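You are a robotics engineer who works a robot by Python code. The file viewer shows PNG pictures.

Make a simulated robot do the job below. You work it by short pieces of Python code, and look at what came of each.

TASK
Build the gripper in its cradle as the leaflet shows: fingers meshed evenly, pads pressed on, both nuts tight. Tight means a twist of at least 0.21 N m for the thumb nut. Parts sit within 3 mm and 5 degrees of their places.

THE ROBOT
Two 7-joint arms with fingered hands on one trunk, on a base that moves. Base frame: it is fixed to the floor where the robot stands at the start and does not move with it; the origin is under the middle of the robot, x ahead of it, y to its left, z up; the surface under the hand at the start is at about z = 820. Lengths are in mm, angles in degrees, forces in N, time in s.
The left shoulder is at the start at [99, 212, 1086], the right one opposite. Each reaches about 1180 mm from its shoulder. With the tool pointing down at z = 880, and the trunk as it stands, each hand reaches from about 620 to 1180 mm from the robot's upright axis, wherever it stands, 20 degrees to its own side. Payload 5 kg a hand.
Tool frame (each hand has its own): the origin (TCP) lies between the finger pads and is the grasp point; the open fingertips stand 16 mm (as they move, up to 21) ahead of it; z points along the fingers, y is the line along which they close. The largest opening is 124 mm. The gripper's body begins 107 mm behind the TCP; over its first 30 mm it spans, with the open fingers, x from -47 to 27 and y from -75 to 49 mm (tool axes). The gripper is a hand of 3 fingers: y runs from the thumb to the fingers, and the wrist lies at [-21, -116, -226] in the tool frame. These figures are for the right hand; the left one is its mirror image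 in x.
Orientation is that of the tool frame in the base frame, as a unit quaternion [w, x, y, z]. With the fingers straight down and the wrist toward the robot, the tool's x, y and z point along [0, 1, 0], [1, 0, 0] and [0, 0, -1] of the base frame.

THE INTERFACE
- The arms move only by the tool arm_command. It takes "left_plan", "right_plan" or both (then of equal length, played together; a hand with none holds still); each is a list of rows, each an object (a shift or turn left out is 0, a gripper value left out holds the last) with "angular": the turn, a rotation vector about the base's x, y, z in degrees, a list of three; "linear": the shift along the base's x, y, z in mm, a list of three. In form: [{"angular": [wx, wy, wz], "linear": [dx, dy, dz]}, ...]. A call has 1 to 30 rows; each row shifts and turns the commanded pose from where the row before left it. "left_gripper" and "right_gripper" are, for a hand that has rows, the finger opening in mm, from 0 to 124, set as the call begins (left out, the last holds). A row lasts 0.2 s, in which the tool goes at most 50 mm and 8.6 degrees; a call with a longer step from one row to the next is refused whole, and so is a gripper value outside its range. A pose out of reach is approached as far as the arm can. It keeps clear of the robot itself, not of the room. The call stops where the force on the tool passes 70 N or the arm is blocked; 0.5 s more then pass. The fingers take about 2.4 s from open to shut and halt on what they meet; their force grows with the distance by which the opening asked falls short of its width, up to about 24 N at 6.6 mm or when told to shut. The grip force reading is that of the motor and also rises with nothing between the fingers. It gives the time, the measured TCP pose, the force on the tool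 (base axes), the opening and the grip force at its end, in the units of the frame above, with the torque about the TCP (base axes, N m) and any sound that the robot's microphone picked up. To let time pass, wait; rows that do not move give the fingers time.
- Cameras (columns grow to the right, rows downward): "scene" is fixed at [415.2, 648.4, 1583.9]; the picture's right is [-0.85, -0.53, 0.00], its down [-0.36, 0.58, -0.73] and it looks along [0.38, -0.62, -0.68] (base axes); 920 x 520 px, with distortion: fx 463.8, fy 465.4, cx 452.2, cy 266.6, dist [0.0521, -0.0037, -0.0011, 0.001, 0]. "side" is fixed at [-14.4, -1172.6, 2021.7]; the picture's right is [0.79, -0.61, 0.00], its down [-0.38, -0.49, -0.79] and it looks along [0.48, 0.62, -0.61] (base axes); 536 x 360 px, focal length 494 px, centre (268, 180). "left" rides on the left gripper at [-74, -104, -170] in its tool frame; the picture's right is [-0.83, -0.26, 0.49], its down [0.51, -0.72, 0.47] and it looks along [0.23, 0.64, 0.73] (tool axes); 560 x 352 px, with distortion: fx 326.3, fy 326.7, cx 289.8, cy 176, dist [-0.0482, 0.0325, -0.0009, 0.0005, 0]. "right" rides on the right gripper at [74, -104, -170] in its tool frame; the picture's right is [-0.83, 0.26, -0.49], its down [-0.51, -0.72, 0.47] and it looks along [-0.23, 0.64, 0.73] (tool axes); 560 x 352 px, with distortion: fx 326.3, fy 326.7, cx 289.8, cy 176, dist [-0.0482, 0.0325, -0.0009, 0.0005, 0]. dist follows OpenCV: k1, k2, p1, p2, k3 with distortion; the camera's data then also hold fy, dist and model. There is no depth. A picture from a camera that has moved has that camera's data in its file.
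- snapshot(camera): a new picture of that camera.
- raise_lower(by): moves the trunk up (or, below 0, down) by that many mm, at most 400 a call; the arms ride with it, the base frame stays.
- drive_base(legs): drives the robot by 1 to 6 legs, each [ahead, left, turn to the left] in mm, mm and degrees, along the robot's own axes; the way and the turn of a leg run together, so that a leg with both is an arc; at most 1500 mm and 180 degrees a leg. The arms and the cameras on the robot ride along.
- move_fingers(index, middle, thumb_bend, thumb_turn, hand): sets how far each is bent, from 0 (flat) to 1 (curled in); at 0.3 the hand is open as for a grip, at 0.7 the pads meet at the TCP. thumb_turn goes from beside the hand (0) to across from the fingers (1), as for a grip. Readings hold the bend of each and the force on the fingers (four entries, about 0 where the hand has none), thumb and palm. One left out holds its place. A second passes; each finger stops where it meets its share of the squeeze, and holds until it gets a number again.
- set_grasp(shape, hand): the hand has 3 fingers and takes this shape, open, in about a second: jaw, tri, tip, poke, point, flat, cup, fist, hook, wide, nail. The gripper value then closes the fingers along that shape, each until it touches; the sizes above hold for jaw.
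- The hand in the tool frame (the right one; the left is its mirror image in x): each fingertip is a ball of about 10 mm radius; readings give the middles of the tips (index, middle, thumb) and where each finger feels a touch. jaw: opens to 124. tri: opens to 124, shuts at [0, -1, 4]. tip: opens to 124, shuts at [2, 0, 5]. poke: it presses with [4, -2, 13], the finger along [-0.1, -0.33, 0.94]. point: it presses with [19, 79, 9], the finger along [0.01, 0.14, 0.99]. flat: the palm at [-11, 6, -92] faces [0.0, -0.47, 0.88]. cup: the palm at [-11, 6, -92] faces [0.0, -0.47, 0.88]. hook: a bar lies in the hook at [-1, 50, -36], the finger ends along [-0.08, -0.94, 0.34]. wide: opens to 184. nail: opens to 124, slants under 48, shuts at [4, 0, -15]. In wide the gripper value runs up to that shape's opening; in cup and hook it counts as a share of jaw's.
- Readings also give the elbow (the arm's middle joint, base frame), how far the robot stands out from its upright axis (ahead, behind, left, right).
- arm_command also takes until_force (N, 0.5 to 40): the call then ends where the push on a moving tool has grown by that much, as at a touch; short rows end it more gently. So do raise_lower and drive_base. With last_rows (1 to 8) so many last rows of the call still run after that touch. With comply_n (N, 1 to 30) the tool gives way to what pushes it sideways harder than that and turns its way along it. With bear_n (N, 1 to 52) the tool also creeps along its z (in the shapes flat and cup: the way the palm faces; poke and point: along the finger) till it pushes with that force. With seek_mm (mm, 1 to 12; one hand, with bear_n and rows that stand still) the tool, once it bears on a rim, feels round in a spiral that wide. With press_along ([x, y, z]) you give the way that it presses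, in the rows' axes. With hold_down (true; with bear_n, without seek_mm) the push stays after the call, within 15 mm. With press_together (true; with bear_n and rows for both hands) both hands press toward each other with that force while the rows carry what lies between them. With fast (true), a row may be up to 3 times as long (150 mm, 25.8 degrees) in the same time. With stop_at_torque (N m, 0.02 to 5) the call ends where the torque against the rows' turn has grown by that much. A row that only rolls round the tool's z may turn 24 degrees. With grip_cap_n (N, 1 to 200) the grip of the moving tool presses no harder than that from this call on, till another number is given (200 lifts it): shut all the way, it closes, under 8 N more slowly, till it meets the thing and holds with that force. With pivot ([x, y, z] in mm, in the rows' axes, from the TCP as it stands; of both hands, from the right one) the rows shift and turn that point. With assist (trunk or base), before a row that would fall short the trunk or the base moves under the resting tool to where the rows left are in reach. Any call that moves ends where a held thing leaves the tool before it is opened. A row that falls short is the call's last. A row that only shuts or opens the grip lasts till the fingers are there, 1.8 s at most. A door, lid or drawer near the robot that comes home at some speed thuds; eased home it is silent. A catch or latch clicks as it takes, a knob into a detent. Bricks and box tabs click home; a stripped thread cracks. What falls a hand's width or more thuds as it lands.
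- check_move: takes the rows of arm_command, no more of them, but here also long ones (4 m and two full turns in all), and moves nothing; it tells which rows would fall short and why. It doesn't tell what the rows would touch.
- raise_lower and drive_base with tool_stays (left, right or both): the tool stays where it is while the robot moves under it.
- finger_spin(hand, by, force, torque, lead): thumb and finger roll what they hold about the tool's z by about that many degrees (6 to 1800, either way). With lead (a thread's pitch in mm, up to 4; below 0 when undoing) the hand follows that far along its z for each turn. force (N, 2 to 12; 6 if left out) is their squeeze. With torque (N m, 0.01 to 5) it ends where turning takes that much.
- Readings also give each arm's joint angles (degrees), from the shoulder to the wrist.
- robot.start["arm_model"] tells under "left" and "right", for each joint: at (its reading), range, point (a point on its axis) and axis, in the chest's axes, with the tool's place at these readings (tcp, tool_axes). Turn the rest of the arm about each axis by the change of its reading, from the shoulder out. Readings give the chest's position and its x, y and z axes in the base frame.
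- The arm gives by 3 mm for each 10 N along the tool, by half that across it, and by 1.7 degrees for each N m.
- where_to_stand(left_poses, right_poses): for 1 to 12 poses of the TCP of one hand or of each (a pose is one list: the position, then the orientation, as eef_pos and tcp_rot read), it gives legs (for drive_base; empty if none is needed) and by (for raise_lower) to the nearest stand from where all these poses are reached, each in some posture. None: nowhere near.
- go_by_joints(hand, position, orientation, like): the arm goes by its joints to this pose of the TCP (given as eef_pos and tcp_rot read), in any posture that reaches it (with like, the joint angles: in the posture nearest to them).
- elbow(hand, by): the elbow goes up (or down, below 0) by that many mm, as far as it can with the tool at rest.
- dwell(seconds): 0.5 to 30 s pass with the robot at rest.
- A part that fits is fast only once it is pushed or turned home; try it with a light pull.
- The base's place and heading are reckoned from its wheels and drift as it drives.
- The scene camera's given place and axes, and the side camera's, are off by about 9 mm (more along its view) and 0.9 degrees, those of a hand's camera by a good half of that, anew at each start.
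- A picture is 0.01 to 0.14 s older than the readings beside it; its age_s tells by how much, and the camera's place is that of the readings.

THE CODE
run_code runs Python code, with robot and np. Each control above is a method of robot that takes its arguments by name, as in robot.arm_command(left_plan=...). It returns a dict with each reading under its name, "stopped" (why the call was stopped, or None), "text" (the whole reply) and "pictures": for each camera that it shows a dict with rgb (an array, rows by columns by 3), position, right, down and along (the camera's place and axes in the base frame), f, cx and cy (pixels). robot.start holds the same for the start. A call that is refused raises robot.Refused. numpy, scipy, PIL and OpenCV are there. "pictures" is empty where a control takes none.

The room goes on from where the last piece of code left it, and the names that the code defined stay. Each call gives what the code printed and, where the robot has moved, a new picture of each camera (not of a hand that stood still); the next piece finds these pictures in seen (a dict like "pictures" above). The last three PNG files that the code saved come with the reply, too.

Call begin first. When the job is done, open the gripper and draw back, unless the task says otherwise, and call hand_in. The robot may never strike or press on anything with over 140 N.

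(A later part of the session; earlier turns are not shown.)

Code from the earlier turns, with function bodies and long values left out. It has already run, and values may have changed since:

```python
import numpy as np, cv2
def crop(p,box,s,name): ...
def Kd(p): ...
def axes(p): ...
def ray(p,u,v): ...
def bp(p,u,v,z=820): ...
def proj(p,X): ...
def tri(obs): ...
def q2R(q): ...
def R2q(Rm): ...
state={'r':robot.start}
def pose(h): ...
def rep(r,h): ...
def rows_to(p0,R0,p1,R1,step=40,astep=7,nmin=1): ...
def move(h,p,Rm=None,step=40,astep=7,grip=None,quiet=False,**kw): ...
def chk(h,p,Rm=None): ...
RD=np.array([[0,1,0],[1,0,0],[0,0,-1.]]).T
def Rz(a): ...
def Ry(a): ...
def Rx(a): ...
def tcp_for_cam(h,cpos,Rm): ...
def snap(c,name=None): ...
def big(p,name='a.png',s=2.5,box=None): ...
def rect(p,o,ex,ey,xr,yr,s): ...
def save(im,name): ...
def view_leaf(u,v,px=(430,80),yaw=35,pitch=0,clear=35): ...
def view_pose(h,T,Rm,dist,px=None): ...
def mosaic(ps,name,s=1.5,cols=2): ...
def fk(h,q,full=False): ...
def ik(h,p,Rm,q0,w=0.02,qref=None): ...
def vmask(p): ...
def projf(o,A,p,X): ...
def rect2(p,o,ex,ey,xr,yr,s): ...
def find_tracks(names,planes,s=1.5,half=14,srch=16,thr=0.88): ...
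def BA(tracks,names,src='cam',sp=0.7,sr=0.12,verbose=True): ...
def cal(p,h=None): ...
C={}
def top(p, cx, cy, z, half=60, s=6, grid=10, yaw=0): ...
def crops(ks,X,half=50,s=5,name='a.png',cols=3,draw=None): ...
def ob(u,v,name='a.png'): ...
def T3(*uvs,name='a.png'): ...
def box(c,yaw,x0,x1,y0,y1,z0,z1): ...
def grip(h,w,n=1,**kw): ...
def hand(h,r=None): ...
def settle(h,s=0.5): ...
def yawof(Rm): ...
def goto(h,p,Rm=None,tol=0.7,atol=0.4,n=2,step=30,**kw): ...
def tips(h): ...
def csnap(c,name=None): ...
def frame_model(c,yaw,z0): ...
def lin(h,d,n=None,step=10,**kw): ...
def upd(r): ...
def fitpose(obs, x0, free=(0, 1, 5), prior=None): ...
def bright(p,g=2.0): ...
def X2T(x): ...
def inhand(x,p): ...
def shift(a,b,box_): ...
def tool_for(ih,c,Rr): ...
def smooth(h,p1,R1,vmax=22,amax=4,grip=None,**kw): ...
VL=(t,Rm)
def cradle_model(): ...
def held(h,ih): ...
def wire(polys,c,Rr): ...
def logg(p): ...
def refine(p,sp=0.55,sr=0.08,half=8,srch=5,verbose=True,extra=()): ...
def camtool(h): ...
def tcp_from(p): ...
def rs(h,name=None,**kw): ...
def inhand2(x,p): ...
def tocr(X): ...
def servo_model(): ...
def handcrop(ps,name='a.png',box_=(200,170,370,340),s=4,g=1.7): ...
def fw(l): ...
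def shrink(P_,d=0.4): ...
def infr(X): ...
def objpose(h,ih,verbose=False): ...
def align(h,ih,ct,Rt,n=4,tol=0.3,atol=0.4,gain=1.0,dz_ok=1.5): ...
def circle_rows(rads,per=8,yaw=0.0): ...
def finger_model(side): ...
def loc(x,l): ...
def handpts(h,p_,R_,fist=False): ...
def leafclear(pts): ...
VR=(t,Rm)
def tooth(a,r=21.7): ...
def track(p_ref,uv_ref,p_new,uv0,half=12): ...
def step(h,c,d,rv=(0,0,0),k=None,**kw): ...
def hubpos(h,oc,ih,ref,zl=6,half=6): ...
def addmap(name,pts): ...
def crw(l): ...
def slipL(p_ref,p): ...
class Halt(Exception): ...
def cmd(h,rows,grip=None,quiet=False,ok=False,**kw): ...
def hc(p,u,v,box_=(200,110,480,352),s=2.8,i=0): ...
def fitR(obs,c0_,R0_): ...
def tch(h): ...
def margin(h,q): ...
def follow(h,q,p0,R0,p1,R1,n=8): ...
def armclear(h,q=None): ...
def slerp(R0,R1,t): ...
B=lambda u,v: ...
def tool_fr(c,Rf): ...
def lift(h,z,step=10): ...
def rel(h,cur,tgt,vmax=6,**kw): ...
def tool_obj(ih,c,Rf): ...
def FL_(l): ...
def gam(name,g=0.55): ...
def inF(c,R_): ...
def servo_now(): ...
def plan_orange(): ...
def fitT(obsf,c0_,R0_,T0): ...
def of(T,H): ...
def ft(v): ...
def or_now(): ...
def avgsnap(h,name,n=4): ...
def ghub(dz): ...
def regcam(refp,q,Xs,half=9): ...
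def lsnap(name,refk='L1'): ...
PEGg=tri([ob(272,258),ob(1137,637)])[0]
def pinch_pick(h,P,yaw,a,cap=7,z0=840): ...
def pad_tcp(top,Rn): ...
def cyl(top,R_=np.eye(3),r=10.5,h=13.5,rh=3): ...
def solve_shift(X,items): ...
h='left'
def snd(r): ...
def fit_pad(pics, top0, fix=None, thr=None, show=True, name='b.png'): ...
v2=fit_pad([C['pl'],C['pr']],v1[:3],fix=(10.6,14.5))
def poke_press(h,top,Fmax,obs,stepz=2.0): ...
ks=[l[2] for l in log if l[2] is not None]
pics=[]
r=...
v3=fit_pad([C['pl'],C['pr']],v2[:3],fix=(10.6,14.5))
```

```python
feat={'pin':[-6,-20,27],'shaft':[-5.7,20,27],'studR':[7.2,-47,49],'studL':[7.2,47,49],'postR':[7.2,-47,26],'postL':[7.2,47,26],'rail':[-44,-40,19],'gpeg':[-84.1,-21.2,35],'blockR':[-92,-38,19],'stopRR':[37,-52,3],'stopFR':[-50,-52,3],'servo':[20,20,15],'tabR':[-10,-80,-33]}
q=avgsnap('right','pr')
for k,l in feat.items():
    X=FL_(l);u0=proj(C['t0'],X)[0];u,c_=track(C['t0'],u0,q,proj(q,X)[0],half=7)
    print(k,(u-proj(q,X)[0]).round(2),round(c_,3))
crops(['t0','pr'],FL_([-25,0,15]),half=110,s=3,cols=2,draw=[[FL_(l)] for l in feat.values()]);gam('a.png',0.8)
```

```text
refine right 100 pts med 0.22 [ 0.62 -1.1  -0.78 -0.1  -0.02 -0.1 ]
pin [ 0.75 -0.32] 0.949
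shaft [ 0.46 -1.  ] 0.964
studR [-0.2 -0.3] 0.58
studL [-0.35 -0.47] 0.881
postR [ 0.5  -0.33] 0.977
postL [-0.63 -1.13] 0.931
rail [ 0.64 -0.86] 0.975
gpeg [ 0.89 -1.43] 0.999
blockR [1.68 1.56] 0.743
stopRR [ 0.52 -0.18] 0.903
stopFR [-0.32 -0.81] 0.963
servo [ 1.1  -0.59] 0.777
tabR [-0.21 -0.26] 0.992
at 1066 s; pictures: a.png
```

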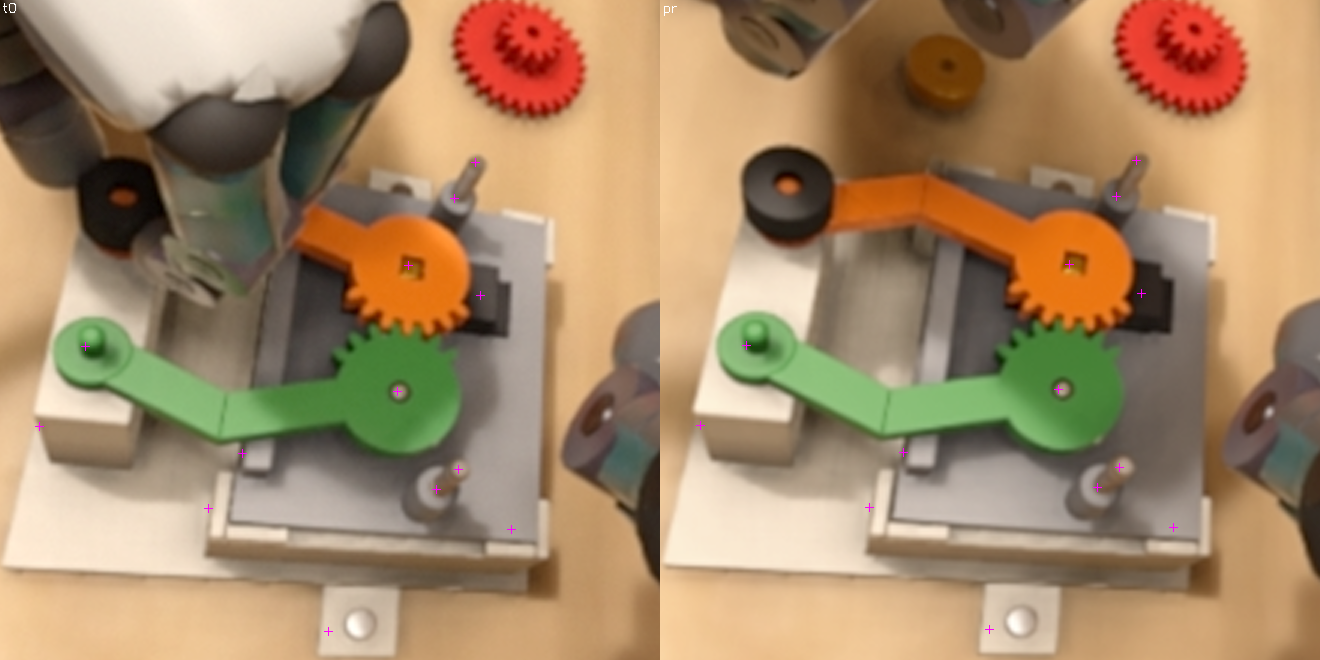

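```python
p,Rm=pose('right')
smooth('right',p+[-10,-20,45],Rm,quiet=True)
Rn=Rz(15)@RD
pt=np.array([925,-415,960.])
print(leafclear(handpts('right',pt,Rn)),leafclear(handpts('right',np.array([947.7,-422.7,837]),Rn)))
chk('right',[870,-150,1010],Rz(45)@RD)
smooth('right',[870,-150,1010],Rz(45)@RD,quiet=True)
chk('right',pt,Rn)
smooth('right',pt,Rn,quiet=True);settle('right')
print(pose('right'),state['r']['right_joint angles'])
upd(robot.set_grasp(shape='tip',hand='right'));grip('right',34,n=6,grip_cap_n=200);settle('right');hand('right')
a=rs('right','p2a')
P2=np.array([947.7,-422.7,834])
crops(['p2a'],P2,half=80,s=5,cols=1,draw=cyl(P2));gam('a.png',0.7)
```

```text
87.39206441686852 6.6669505219047025
every row is in reach
right fingertips at the last pose, as now bent (base frame): [[859.0, -149.0, 1081.0], [873.0, -166.0, 1081.0], [865.0, -117.0, 1034.0]]
every row is in reach
right fingertips at the last pose, as now bent (base frame): [[917.0, -409.0, 1030.0], [921.0, -431.0, 1030.0], [939.0, -384.0, 983.0]]
(array([ 926.1, -414.5,  961.2]), array([[-0.26,  0.97, -0.01],
       [ 0.97,  0.26,  0.  ],
       [ 0.  , -0.01, -1.  ]])) [138.6, 54.9, -100.2, 75.3, 93.5, -55.8, 6.3]
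tip w 30.7 gf 0.1 tips [[1.3, 27.3, 6.3], [-13.0, -4.9, -56.9], [-0.7, -28.2, 4.0]] ff [0.0, 0.0, 0.0, 0.1, 0.0, 0.0] bend [0.58, 0.93, 0.6, 1.0] {}
refine right 39 pts med 0.37 [-0.09 -0.72  0.41 -0.01 -0.04 -0.08]
at 1081 s; pictures: scene, right, side, a.png
```

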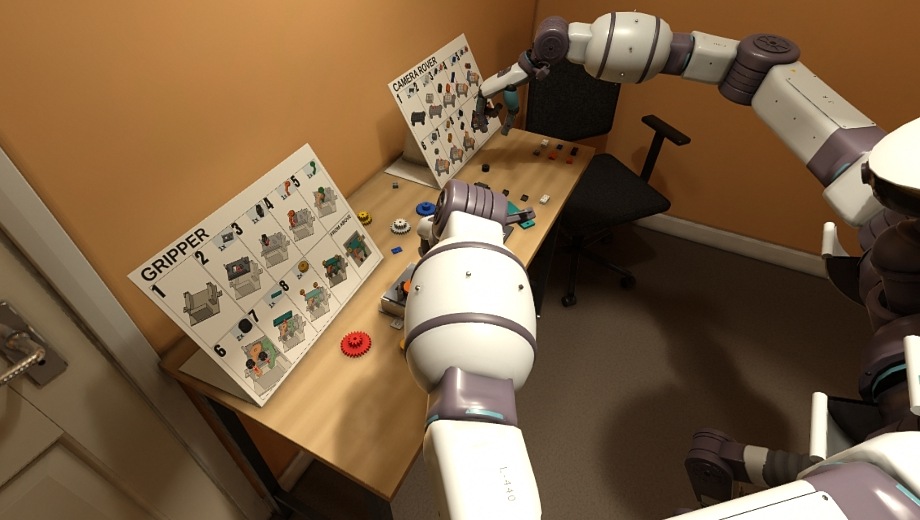

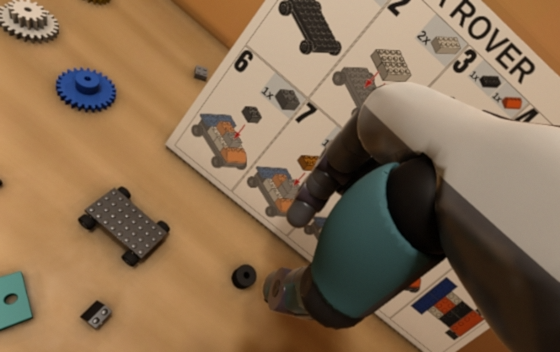

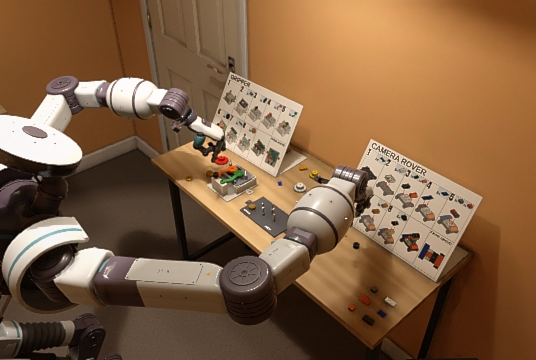

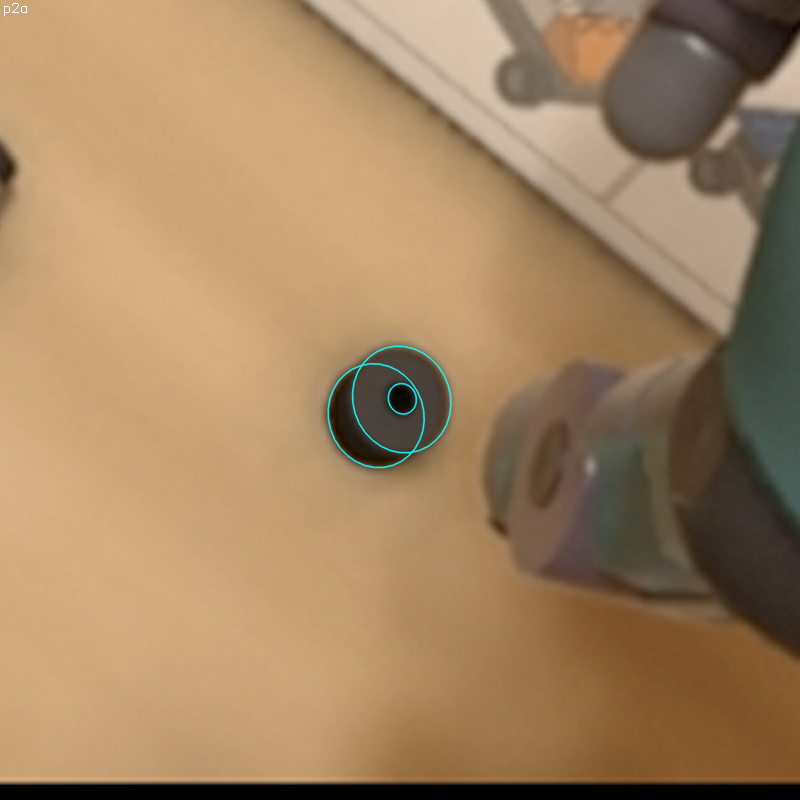

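```python
h='right'
Rn=Rz(15)@Ry(-0.5)@RD
pn=np.array([947.7,-422.7,880])-Rn@np.array([0.9,-0.5,0])
smooth(h,pn+[0,0,30],Rn,vmax=15,quiet=True)
smooth(h,pn,Rn,vmax=8,quiet=True,until_force=2);settle(h)
a=rs(h,'p2b');print(tcp_from(a)[0]-pn)
w=fit_pad([C['p2a'],C['p2b']],P2)
```

```text
refine right 31 pts med 0.36 [-0.03  0.15 -0.06  0.04  0.01 -0.05]
[ 0.19 -0.06 -0.03]
pad fit [ 947.97 -422.83  832.91   10.77   13.46] res 0.005675964147030754 [60, 53]
at 1085 s; pictures: scene, right, side, b.png
```

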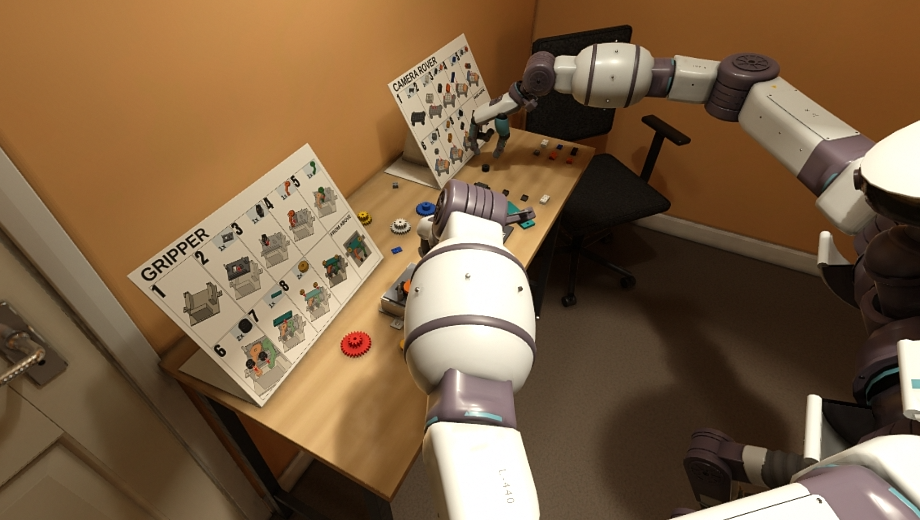

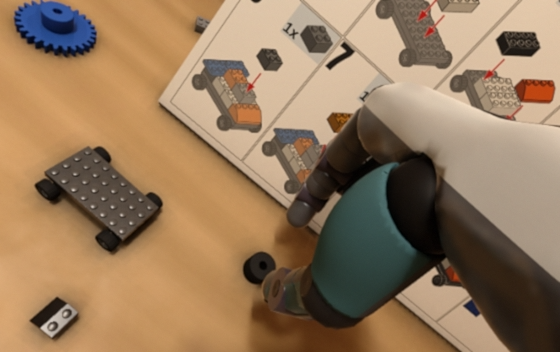

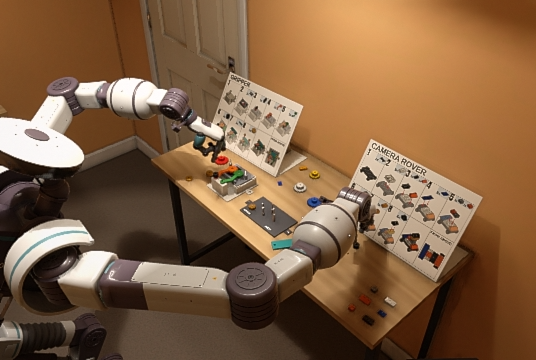

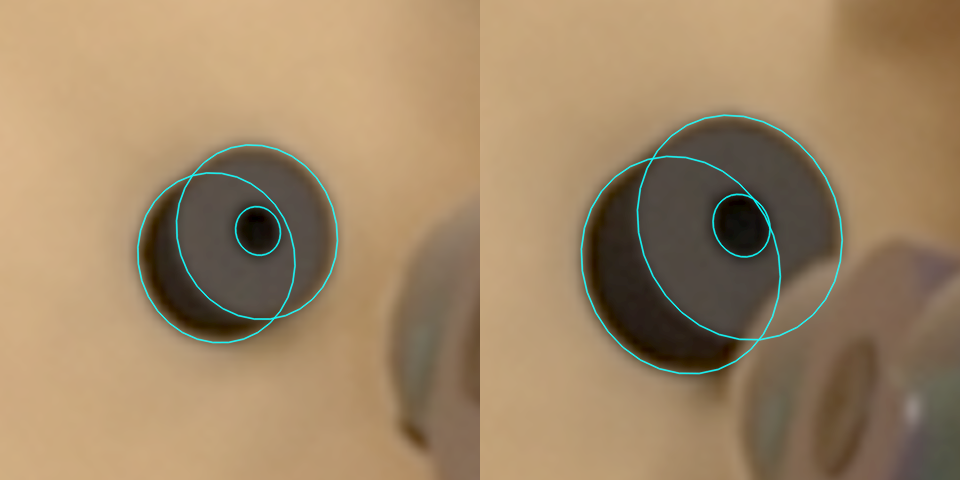

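```python
def pinch_pick2(h,P,yaw,a,cap=7,z0=840,back=1.0):
    s_=1 if h=='right' else -1
    Rn=Rz(yaw)@Ry(-0.5)@RD
    pn=np.array([P[0],P[1],z0])-Rn@np.array([s_*0.9,-0.5,0])
    pL,RLn=tcp_from(a);rel(h,(pL,RLn),(pn,Rn),vmax=5,until_force=1.5)
    a=rs(h);pL,RLn=tcp_from(a);print('off',pL-pn)
    for i in range(7):
        d=pn-pL if i==0 else np.zeros(3)
        r=lin(h,[d[0],d[1],-1.0],n=1,quiet=True);r=settle(h);print(pose(h)[0],r[h+'_mean force'],tch(h))
        if r[h+'_mean force'][2]>0.7 or tch(h): break
    lin(h,[0,0,back+0.5*max(0,r[h+'_mean force'][2])],n=1,quiet=True)
    r=grip(h,0,n=6,grip_cap_n=cap);r=settle(h,1.0);hand(h);print(r[h+'_mean force'])
pinch_pick2('right',[947.9,-422.8],15,a,cap=6)
a=rs(h,'p2c');print(tcp_from(a)[0])
crops(['p2c'],P2,half=40,s=8,cols=1,draw=cyl(np.array([947.9,-422.8,833.3])));gam('a.png',0.6)
```

```text
refine right 30 pts med 0.34 [ 0.18 -1.02 -0.03 -0.05 -0.04 -0.11]
off [ 0.19 -0.03  0.73]
[ 948.8 -422.5  839.2] [-0.28, -0.07, -0.25] None
[ 949.  -422.8  838.7] [-0.17, 0.23, -0.23] None
[ 949.3 -422.9  837.5] [0.31, 0.07, -0.19] None
[ 949.2 -422.8  836.9] [-0.17, 0.01, 1.38] None
tip w 18.2 gf 5.9 tips [[2.3, 15.9, 5.3], [-12.3, -2.6, -70.6], [0.3, -20.4, 3.2]] ff [5.5, 0.1, 0.0, 0.0, 5.5, 0.1] bend [0.65, 1.0, 0.63, 1.0] {'right_touch': [[3.1, 9.1, 5.1], None, [-0.8, -12.4, 2.9]]}
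[0.02, -0.18, 0.17]
refine right 33 pts med 0.42 [-0.21 -0.48 -0.15  0.02 -0.   -0.08]
[ 948.71 -423.43  838.12]
at 1096 s; pictures: scene, right, side, a.png
```

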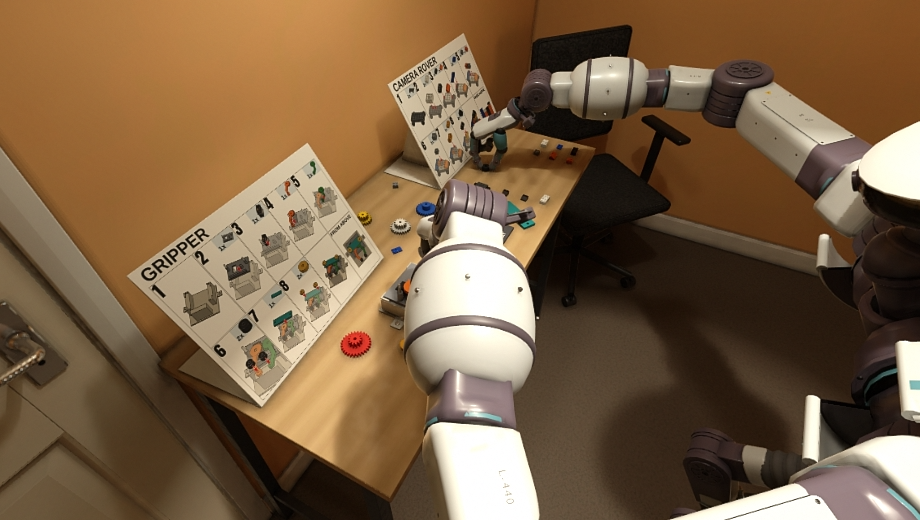

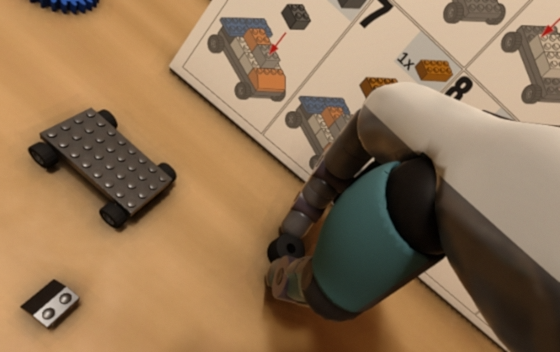

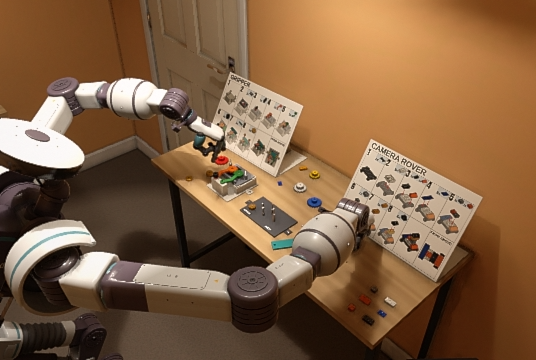

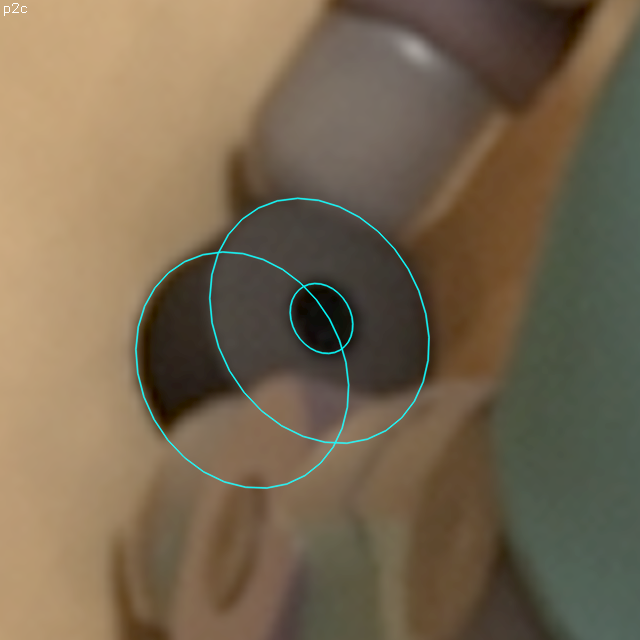

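```python
pR,RR=tcp_from(a)
IP2=RR.T@(np.array([947.9,-422.8,833.3])-pR);print(IP2)
lin(h,[0,0,12],n=4,quiet=True,ok=True);settle(h);hand(h)
lift(h,900,step=8);settle(h);hand(h)
a=rs(h,'p2d');pR,RR=tcp_from(a)
crops(['p2d'],pR,half=40,s=8,cols=1,draw=cyl(pR+RR@IP2));gam('a.png',0.6)
```

```text
[ 0.85 -0.68  4.81]
tip w 18.2 gf 6.4 tips [[2.3, 15.9, 5.3], [-12.3, -2.6, -70.6], [0.3, -20.4, 3.2]] ff [5.5, 0.0, 0.0, 0.1, 5.5, 0.0] bend [0.65, 1.0, 0.63, 1.0] {'right_touch': [[2.8, 9.3, 4.9], None, [-1.4, -11.7, 3.3]]}
tip w 14.9 gf 6.3 tips [[2.7, 16.7, 5.5], [-12.3, -2.6, -70.6], [-0.2, -19.8, 3.2]] ff [5.0, 0.1, 0.1, 0.1, 5.1, 0.0] bend [0.64, 1.0, 0.64, 1.0] {'right_touch': [[3.0, 9.9, 5.2], None, [0.0, -10.8, 3.7]]}
refine right 27 pts med 0.7 [ 0.42 -0.08 -0.3   0.01 -0.   -0.07]
at 1099 s; pictures: scene, right, side, a.png
```

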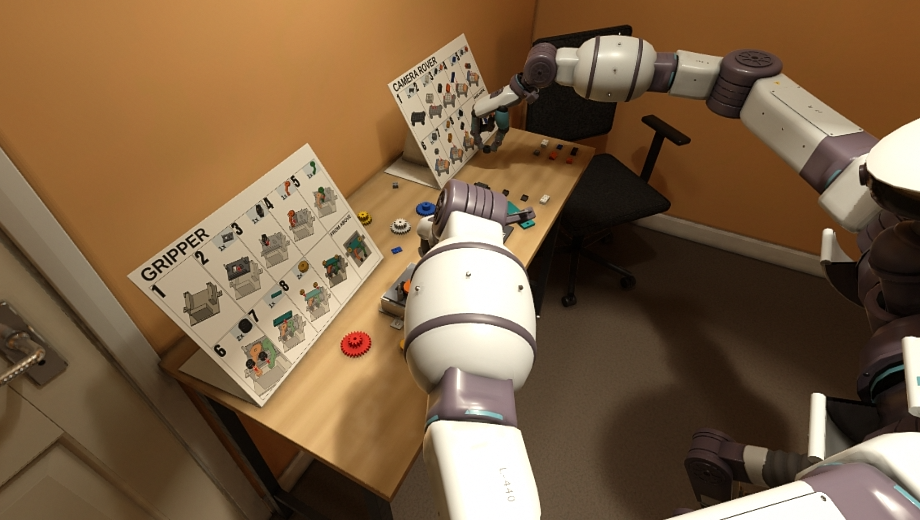

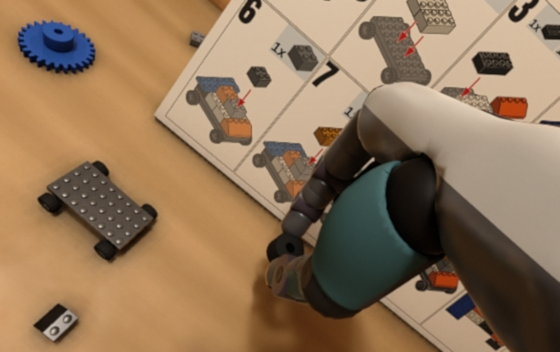

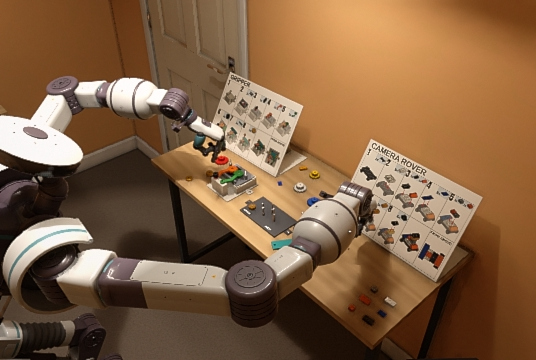

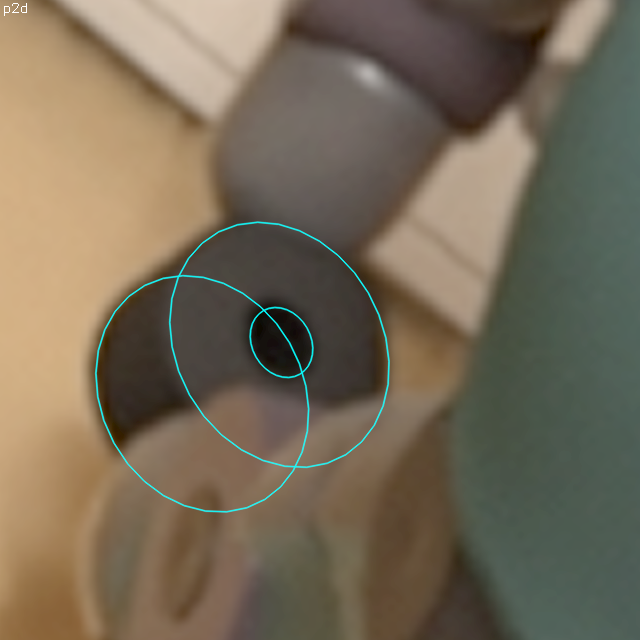

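```python
lift('right',985,step=12);settle('right');hand('right')
pl_=np.array([880,180,968.]);Rl_=Rz(-70)@Ry(8)@RD
print(leafclear(handpts('left',pl_,Rl_,True)))
q=np.array(state['r']['left_joint angles']);p0,R0=pose('left')
print(follow('left',q,p0,R0,pl_,Rl_))
chk('left',pl_,Rl_)
print(pose('right'))
```

```text
tip w 14.8 gf 6.2 tips [[2.7, 16.7, 5.5], [-12.3, -2.6, -70.6], [0.7, -19.3, 4.2]] ff [4.9, 0.0, 0.0, 0.1, 5.0, 0.0] bend [0.64, 1.0, 0.64, 1.0] {'right_touch': [[2.0, 10.4, 5.0], None, [0.3, -11.4, 3.5]]}
95.55093881802897
(array([130.3 ,  38.37, -83.  ,  72.6 , 107.25, -76.65, -35.97]), np.float64(35.183456998353435), np.float64(0.0019376909226807223))
every row is in reach
left fingertips at the last pose, as now bent (base frame): [[877.0, 178.0, 963.0], [894.0, 181.0, 1024.0], [874.0, 175.0, 1017.0]]
(array([ 948.9, -423.8,  984.2]), array([[-0.26,  0.97,  0.01],
       [ 0.97,  0.26, -0.  ],
       [-0.  ,  0.01, -1.  ]]))
at 1102 s; pictures: scene, right, side
```

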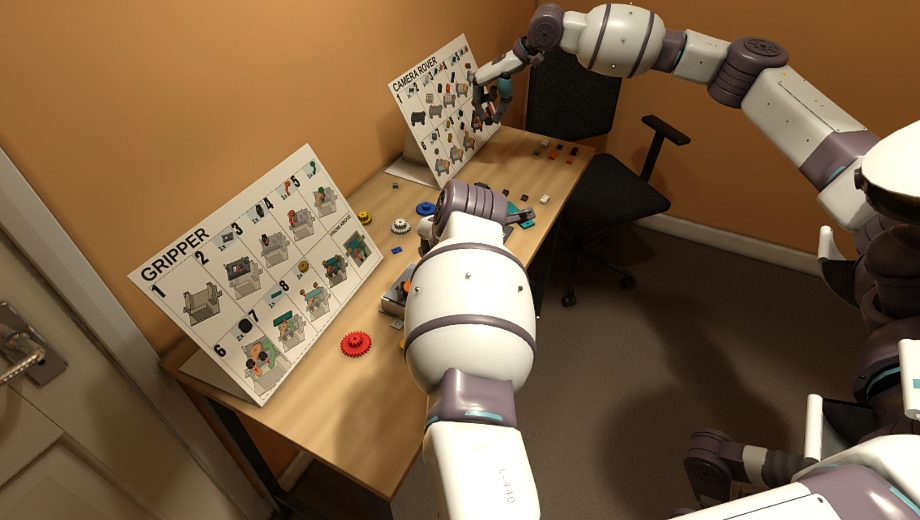

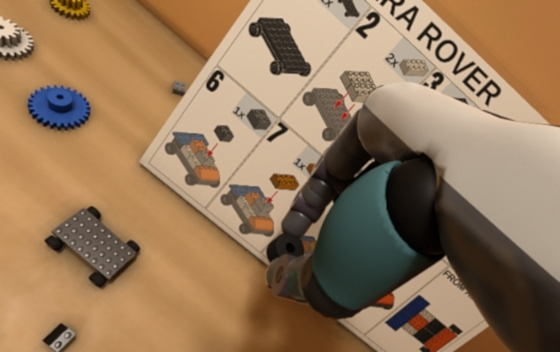

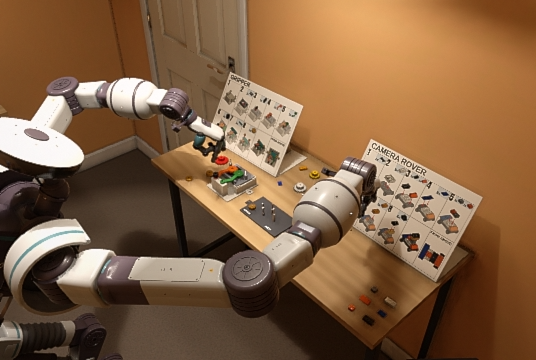

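```python
smooth('left',pl_,Rl_,vmax=15,quiet=True);settle('left')
upd(robot.set_grasp(shape='fist',hand='left'))
Rg=Rz(30)@RD
smooth('right',[820,-170,985],Rz(25)@RD,vmax=20,quiet=True);hand('right')
smooth('right',[742,55,965],Rg,vmax=18,quiet=True);settle('right');hand('right')
print(state['r']['right_joint angles'],state['r']['left_joint angles'])
a=avgsnap('right','g_r');b=avgsnap('left','g_l')
crops(['g_r','g_l'],PEGg,half=40,s=7,cols=2,draw=[[PEGg]]);gam('a.png',0.8)
```

```text
tip w 14.8 gf 6.4 tips [[2.7, 16.7, 5.5], [-12.3, -2.6, -70.6], [0.7, -19.3, 4.2]] ff [5.0, 0.0, 0.0, 0.0, 5.0, 0.0] bend [0.64, 1.0, 0.64, 1.0] {'right_touch': [[2.6, 9.0, 4.3], None, [0.7, -10.8, 4.1]]}
tip w 14.8 gf 5.7 tips [[2.7, 16.7, 5.5], [-12.3, -2.6, -70.6], [0.7, -19.3, 4.2]] ff [4.9, 0.0, 0.0, 0.0, 4.9, 0.0] bend [0.64, 1.0, 0.64, 1.0] {'right_touch': [[3.5, 9.5, 5.1], None, [-0.5, -10.8, 4.1]]}
[142.2, 32.6, -97.6, 109.0, 74.7, -62.1, 53.0] [130.5, 38.7, -83.3, 72.9, 107.5, -76.2, -36.1]
refine right 29 pts med 0.68 [ 0.95  0.36 -0.54 -0.01 -0.06 -0.12]
refine left 26 pts med 0.49 [ 0.28 -0.66 -0.1  -0.01 -0.03  0.02]
at 1118 s; pictures: scene, right, left, side, a.png
```

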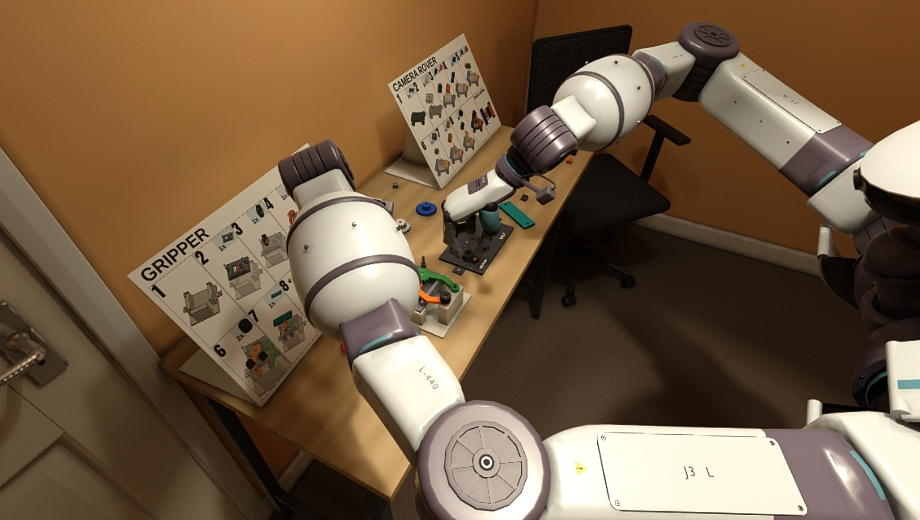

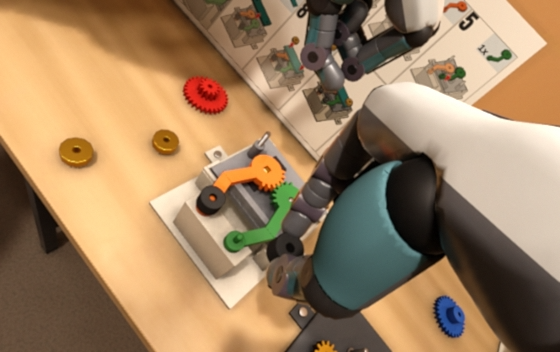

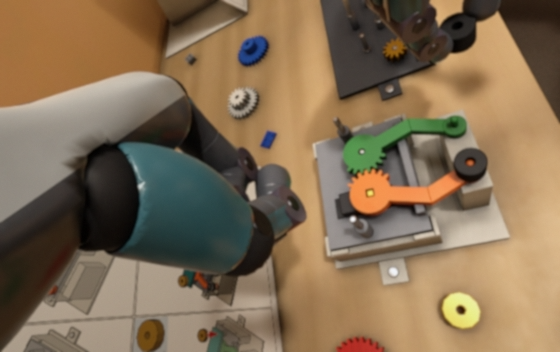

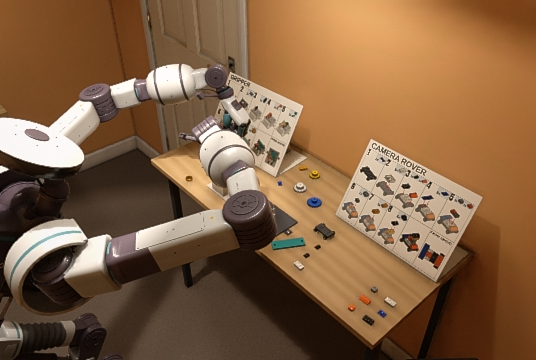

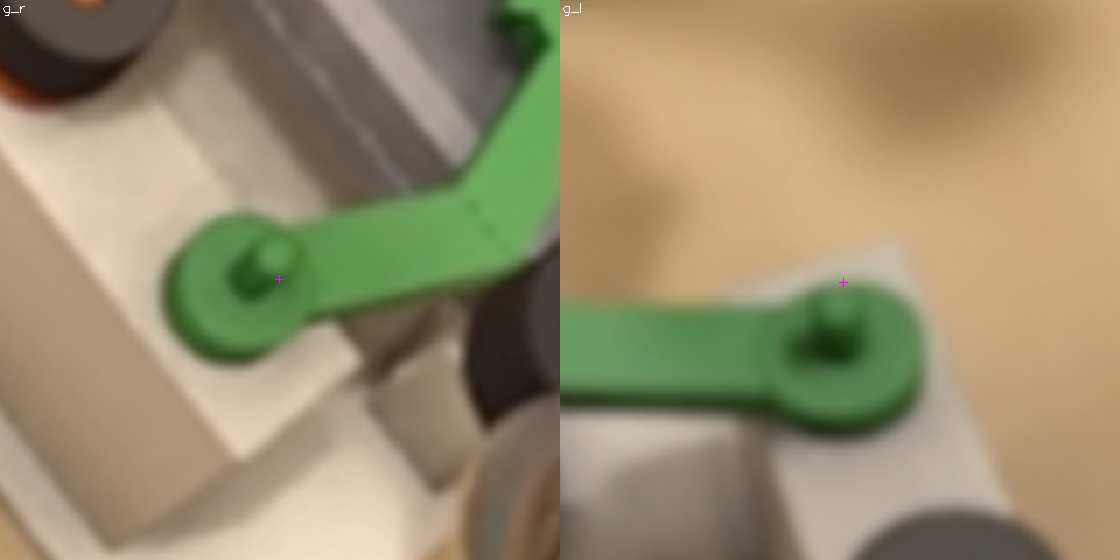

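```python
Xp=tri([ob(275,256),ob(840,305)]);Xd=tri([ob(243,283),ob(845,350)])
print(Xp,Xd)
```

```text
(array([750.34,  84.62, 892.45]), [0.2, 0.2]) (array([750.22,  84.75, 882.27]), [0.2, 0.2])
at 1118 s; pictures: none, as the robot has not moved
```

```python
h='right'
PEGg=np.array([750.3,84.7,892.5]);topG=np.array([750.3,84.7,896.5])
IP2=np.array([1.2,-0.4,5.1])
Rg=Rz(30)@Ry(-0.5)@RD
pR,RR=tcp_from(a)
rel(h,(pR,RR),(topG+[0,0,45]-Rg@IP2,Rg),vmax=6)
a=rs(h);pR,RR=tcp_from(a)
rel(h,(pR,RR),(topG+[0,0,18]-Rg@IP2,Rg),vmax=5,until_force=1.5)
a=avgsnap('right','g_r');b=avgsnap('left','g_l');pR,RR=tcp_from(a)
tp=pR+RR@IP2;print(tp-topG)
crops(['g_r','g_l'],PEGg+[0,0,10],half=40,s=7,cols=2,draw=cyl(tp)+[[PEGg]]);gam('a.png',0.6)
```

```text
refine right 22 pts med 0.84 [-0.05  0.43 -0.71  0.04  0.03 -0.07]
refine right 19 pts med 0.92 [ 0.52  0.68 -0.34  0.11 -0.05 -0.07]
refine left 21 pts med 0.52 [ 0.43 -0.69 -0.25 -0.02 -0.02  0.03]
[ 0.28  0.47 17.25]
at 1122 s; pictures: scene, right, side, a.png
```

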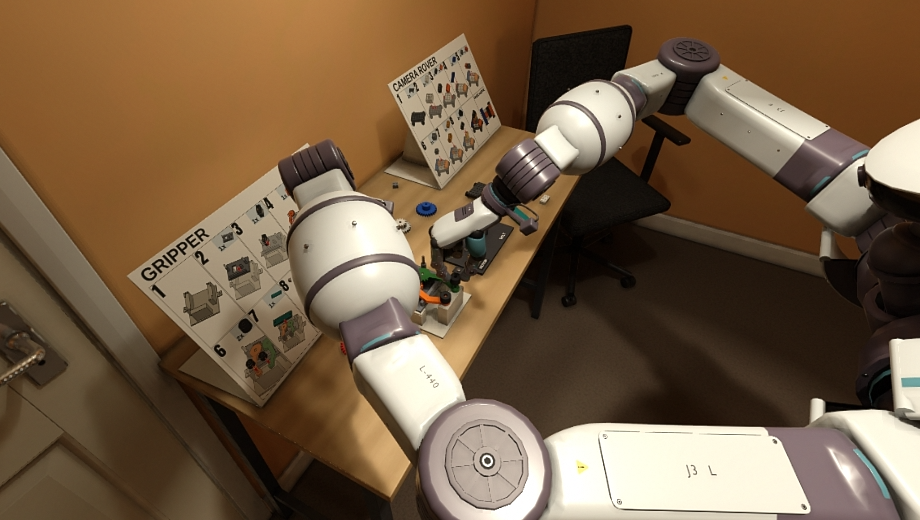

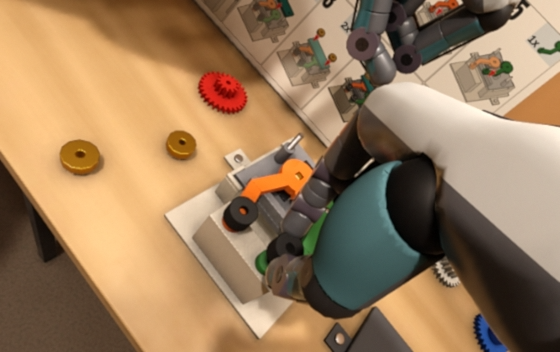

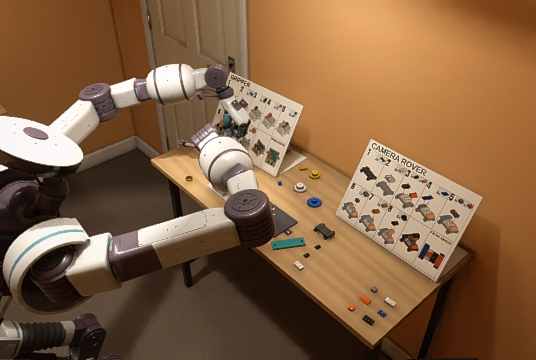

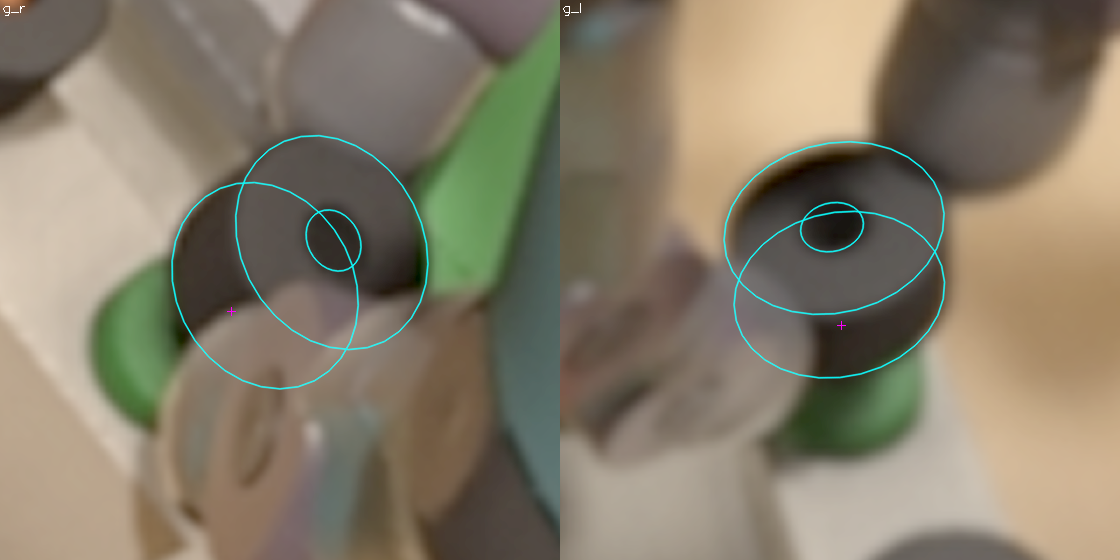

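```python
v,res=solve_shift(tp,[(a,(-1/7,-2/7)),(b,(6/7,3/7))]);print(v,res)
vg=v
d=topG-(tp+vg);print(d)
lin(h,[d[0],d[1],-4],n=2,quiet=True);r=settle(h)
a=avgsnap('right','g_r');b=avgsnap('left','g_l');pR,RR=tcp_from(a)
tp=pR+RR@IP2+vg;print(tp-topG,r['right_mean force'])
crops(['g_r','g_l'],PEGg+[0,0,5],half=40,s=7,cols=2,draw=cyl(tp)+cyl(np.array([750.25,84.7,882.5]),r=8.7,h=7)[:2]);gam('a.png',0.6)
```

```text
[-0.32  0.4   0.23] [-0.35 -0.07 -0.27 -0.28]
[  0.04  -0.87 -17.48]
refine right 19 pts med 1.12 [ 0.12  0.35 -0.97  0.04  0.06 -0.14]
refine left 21 pts med 0.48 [ 0.39 -0.74 -0.16 -0.02 -0.03  0.03]
[-0.23 -0.92 14.15] [-0.34, 0.38, -0.18]
at 1123 s; pictures: scene, right, side, a.png
```

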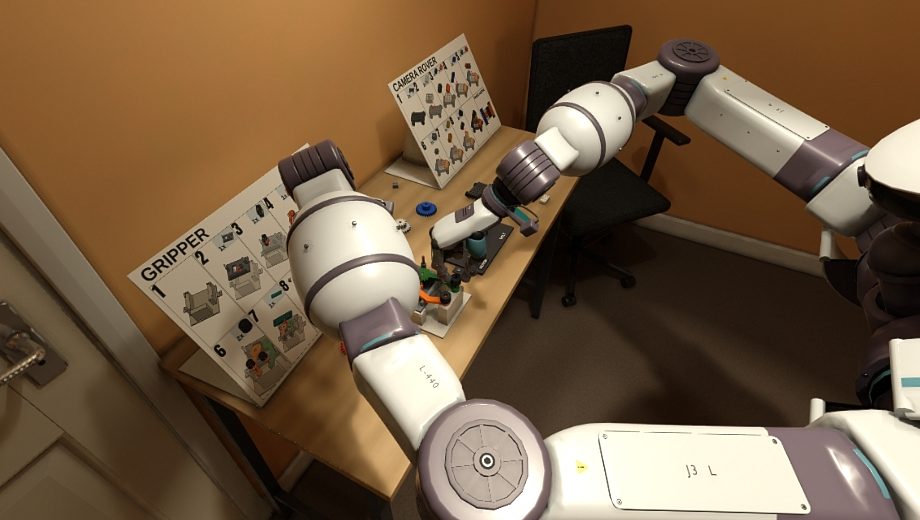

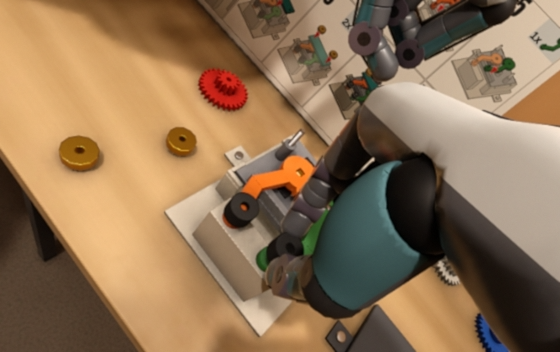

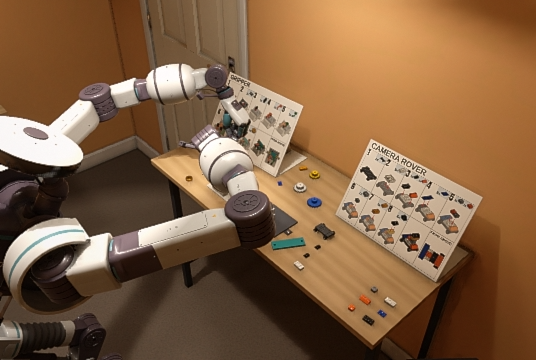

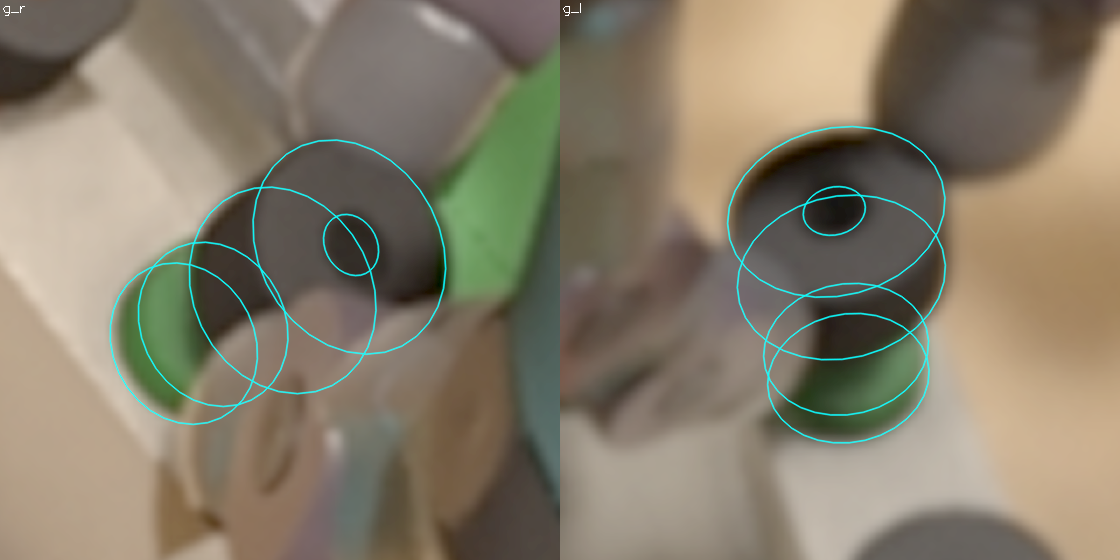

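```python
logs=[]
for i in range(15):
    d=[0.4,0.5,-1.2] if i==0 else [0,0,-1.2]
    lin(h,d,n=1,quiet=True);r=settle(h);F=np.array(r['right_mean force'])
    a=rs(h);pR,RR=tcp_from(a);tp=pR+RR@IP2+vg
    print(tp-topG,F,r['right_finger forces'])
    logs.append((a,csnap('left')))
    if F[2]>1.0 or np.hypot(F[0],F[1])>1.2: break
b=avgsnap('left','g_l');C['g_r']=a
crops(['g_r','g_l'],PEGg+[0,0,3],half=40,s=7,cols=2,draw=cyl(tp));gam('a.png',0.6)
```

```text
refine right 17 pts med 1.11 [ 1.05 -0.2  -0.48 -0.01 -0.07 -0.22]
[ 0.33 -0.37 12.62] [ 0.18 -0.28 -0.17] [4.9, 0.0, 0.0, 0.0, 4.9, 0.0]
refine right 18 pts med 1.17 [ 0.49  0.47 -0.74  0.04  0.   -0.09]
[ 0.5  -0.3  11.85] [-0.35 -0.31  0.  ] [4.9, 0.1, 0.0, 0.1, 5.0, 0.1]
refine right 18 pts med 0.93 [ 0.46 -0.01 -0.31  0.03 -0.04 -0.17]
[ 0.54 -0.08  9.54] [0.15 0.08 0.15] [4.8, 0.0, 0.0, 0.0, 4.9, 0.0]
refine right 17 pts med 0.97 [ 0.72  0.34 -0.14  0.06 -0.07 -0.09]
[ 0.58 -0.07  8.31] [ 0.07  0.12 -0.68] [4.8, 0.1, 0.0, 0.0, 4.8, 0.0]
refine right 18 pts med 1.1 [-0.06  0.34 -0.95  0.03  0.08 -0.14]
[ 0.69 -0.39  7.57] [0.25 0.15 0.11] [4.9, 0.1, 0.0, 0.0, 4.9, 0.1]
refine right 17 pts med 1.06 [-0.08  0.61 -0.27  0.1  -0.   -0.07]
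[0.78 0.   6.55] [ 0.12  0.09 -0.08] [5.1, 0.1, 0.0, 0.0, 5.1, 0.0]
refine right 18 pts med 1.04 [ 0.41  0.85 -0.84  0.07  0.03 -0.02]
[ 0.6  -0.3   5.36] [0.31 0.08 0.19] [5.6, 0.0, 0.0, 0.1, 5.7, 0.0]
refine right 17 pts med 0.8 [ 0.05  0.57 -1.    0.06  0.06 -0.1 ]
[ 0.6  -0.13  4.68] [0.24 0.23 0.07] [5.6, 0.0, 0.0, 0.0, 5.7, 0.0]
refine right 17 pts med 0.96 [ 0.46 -0.03 -0.8  -0.    0.02 -0.11]
[0.57 0.21 3.03] [-0.1  -0.02  0.05] [5.7, 0.0, 0.0, 0.0, 5.6, 0.0]
refine right 16 pts med 1.26 [-0.12  0.65 -0.92  0.09  0.07 -0.06]
[ 0.36 -0.23  2.73] [0.19 0.02 0.24] [5.6, 0.0, 0.1, 0.0, 5.5, 0.0]
refine right 17 pts med 0.93 [ 0.5   0.07 -0.29  0.04 -0.04 -0.1 ]
[0.66 0.05 0.79] [ 0.14 -0.18 -0.01] [5.7, 0.0, 0.0, 0.0, 5.8, 0.0]
refine right 17 pts med 1.1 [ 0.5   0.56 -0.49  0.06  0.   -0.05]
[ 0.34 -0.02  0.  ] [ 0.19 -0.01  1.44] [5.9, 0.0, 0.0, 0.0, 5.8, 0.1]
refine left 20 pts med 0.39 [ 0.34 -0.67 -0.14 -0.02 -0.03  0.03]
at 1135 s; pictures: scene, right, side, a.png
```

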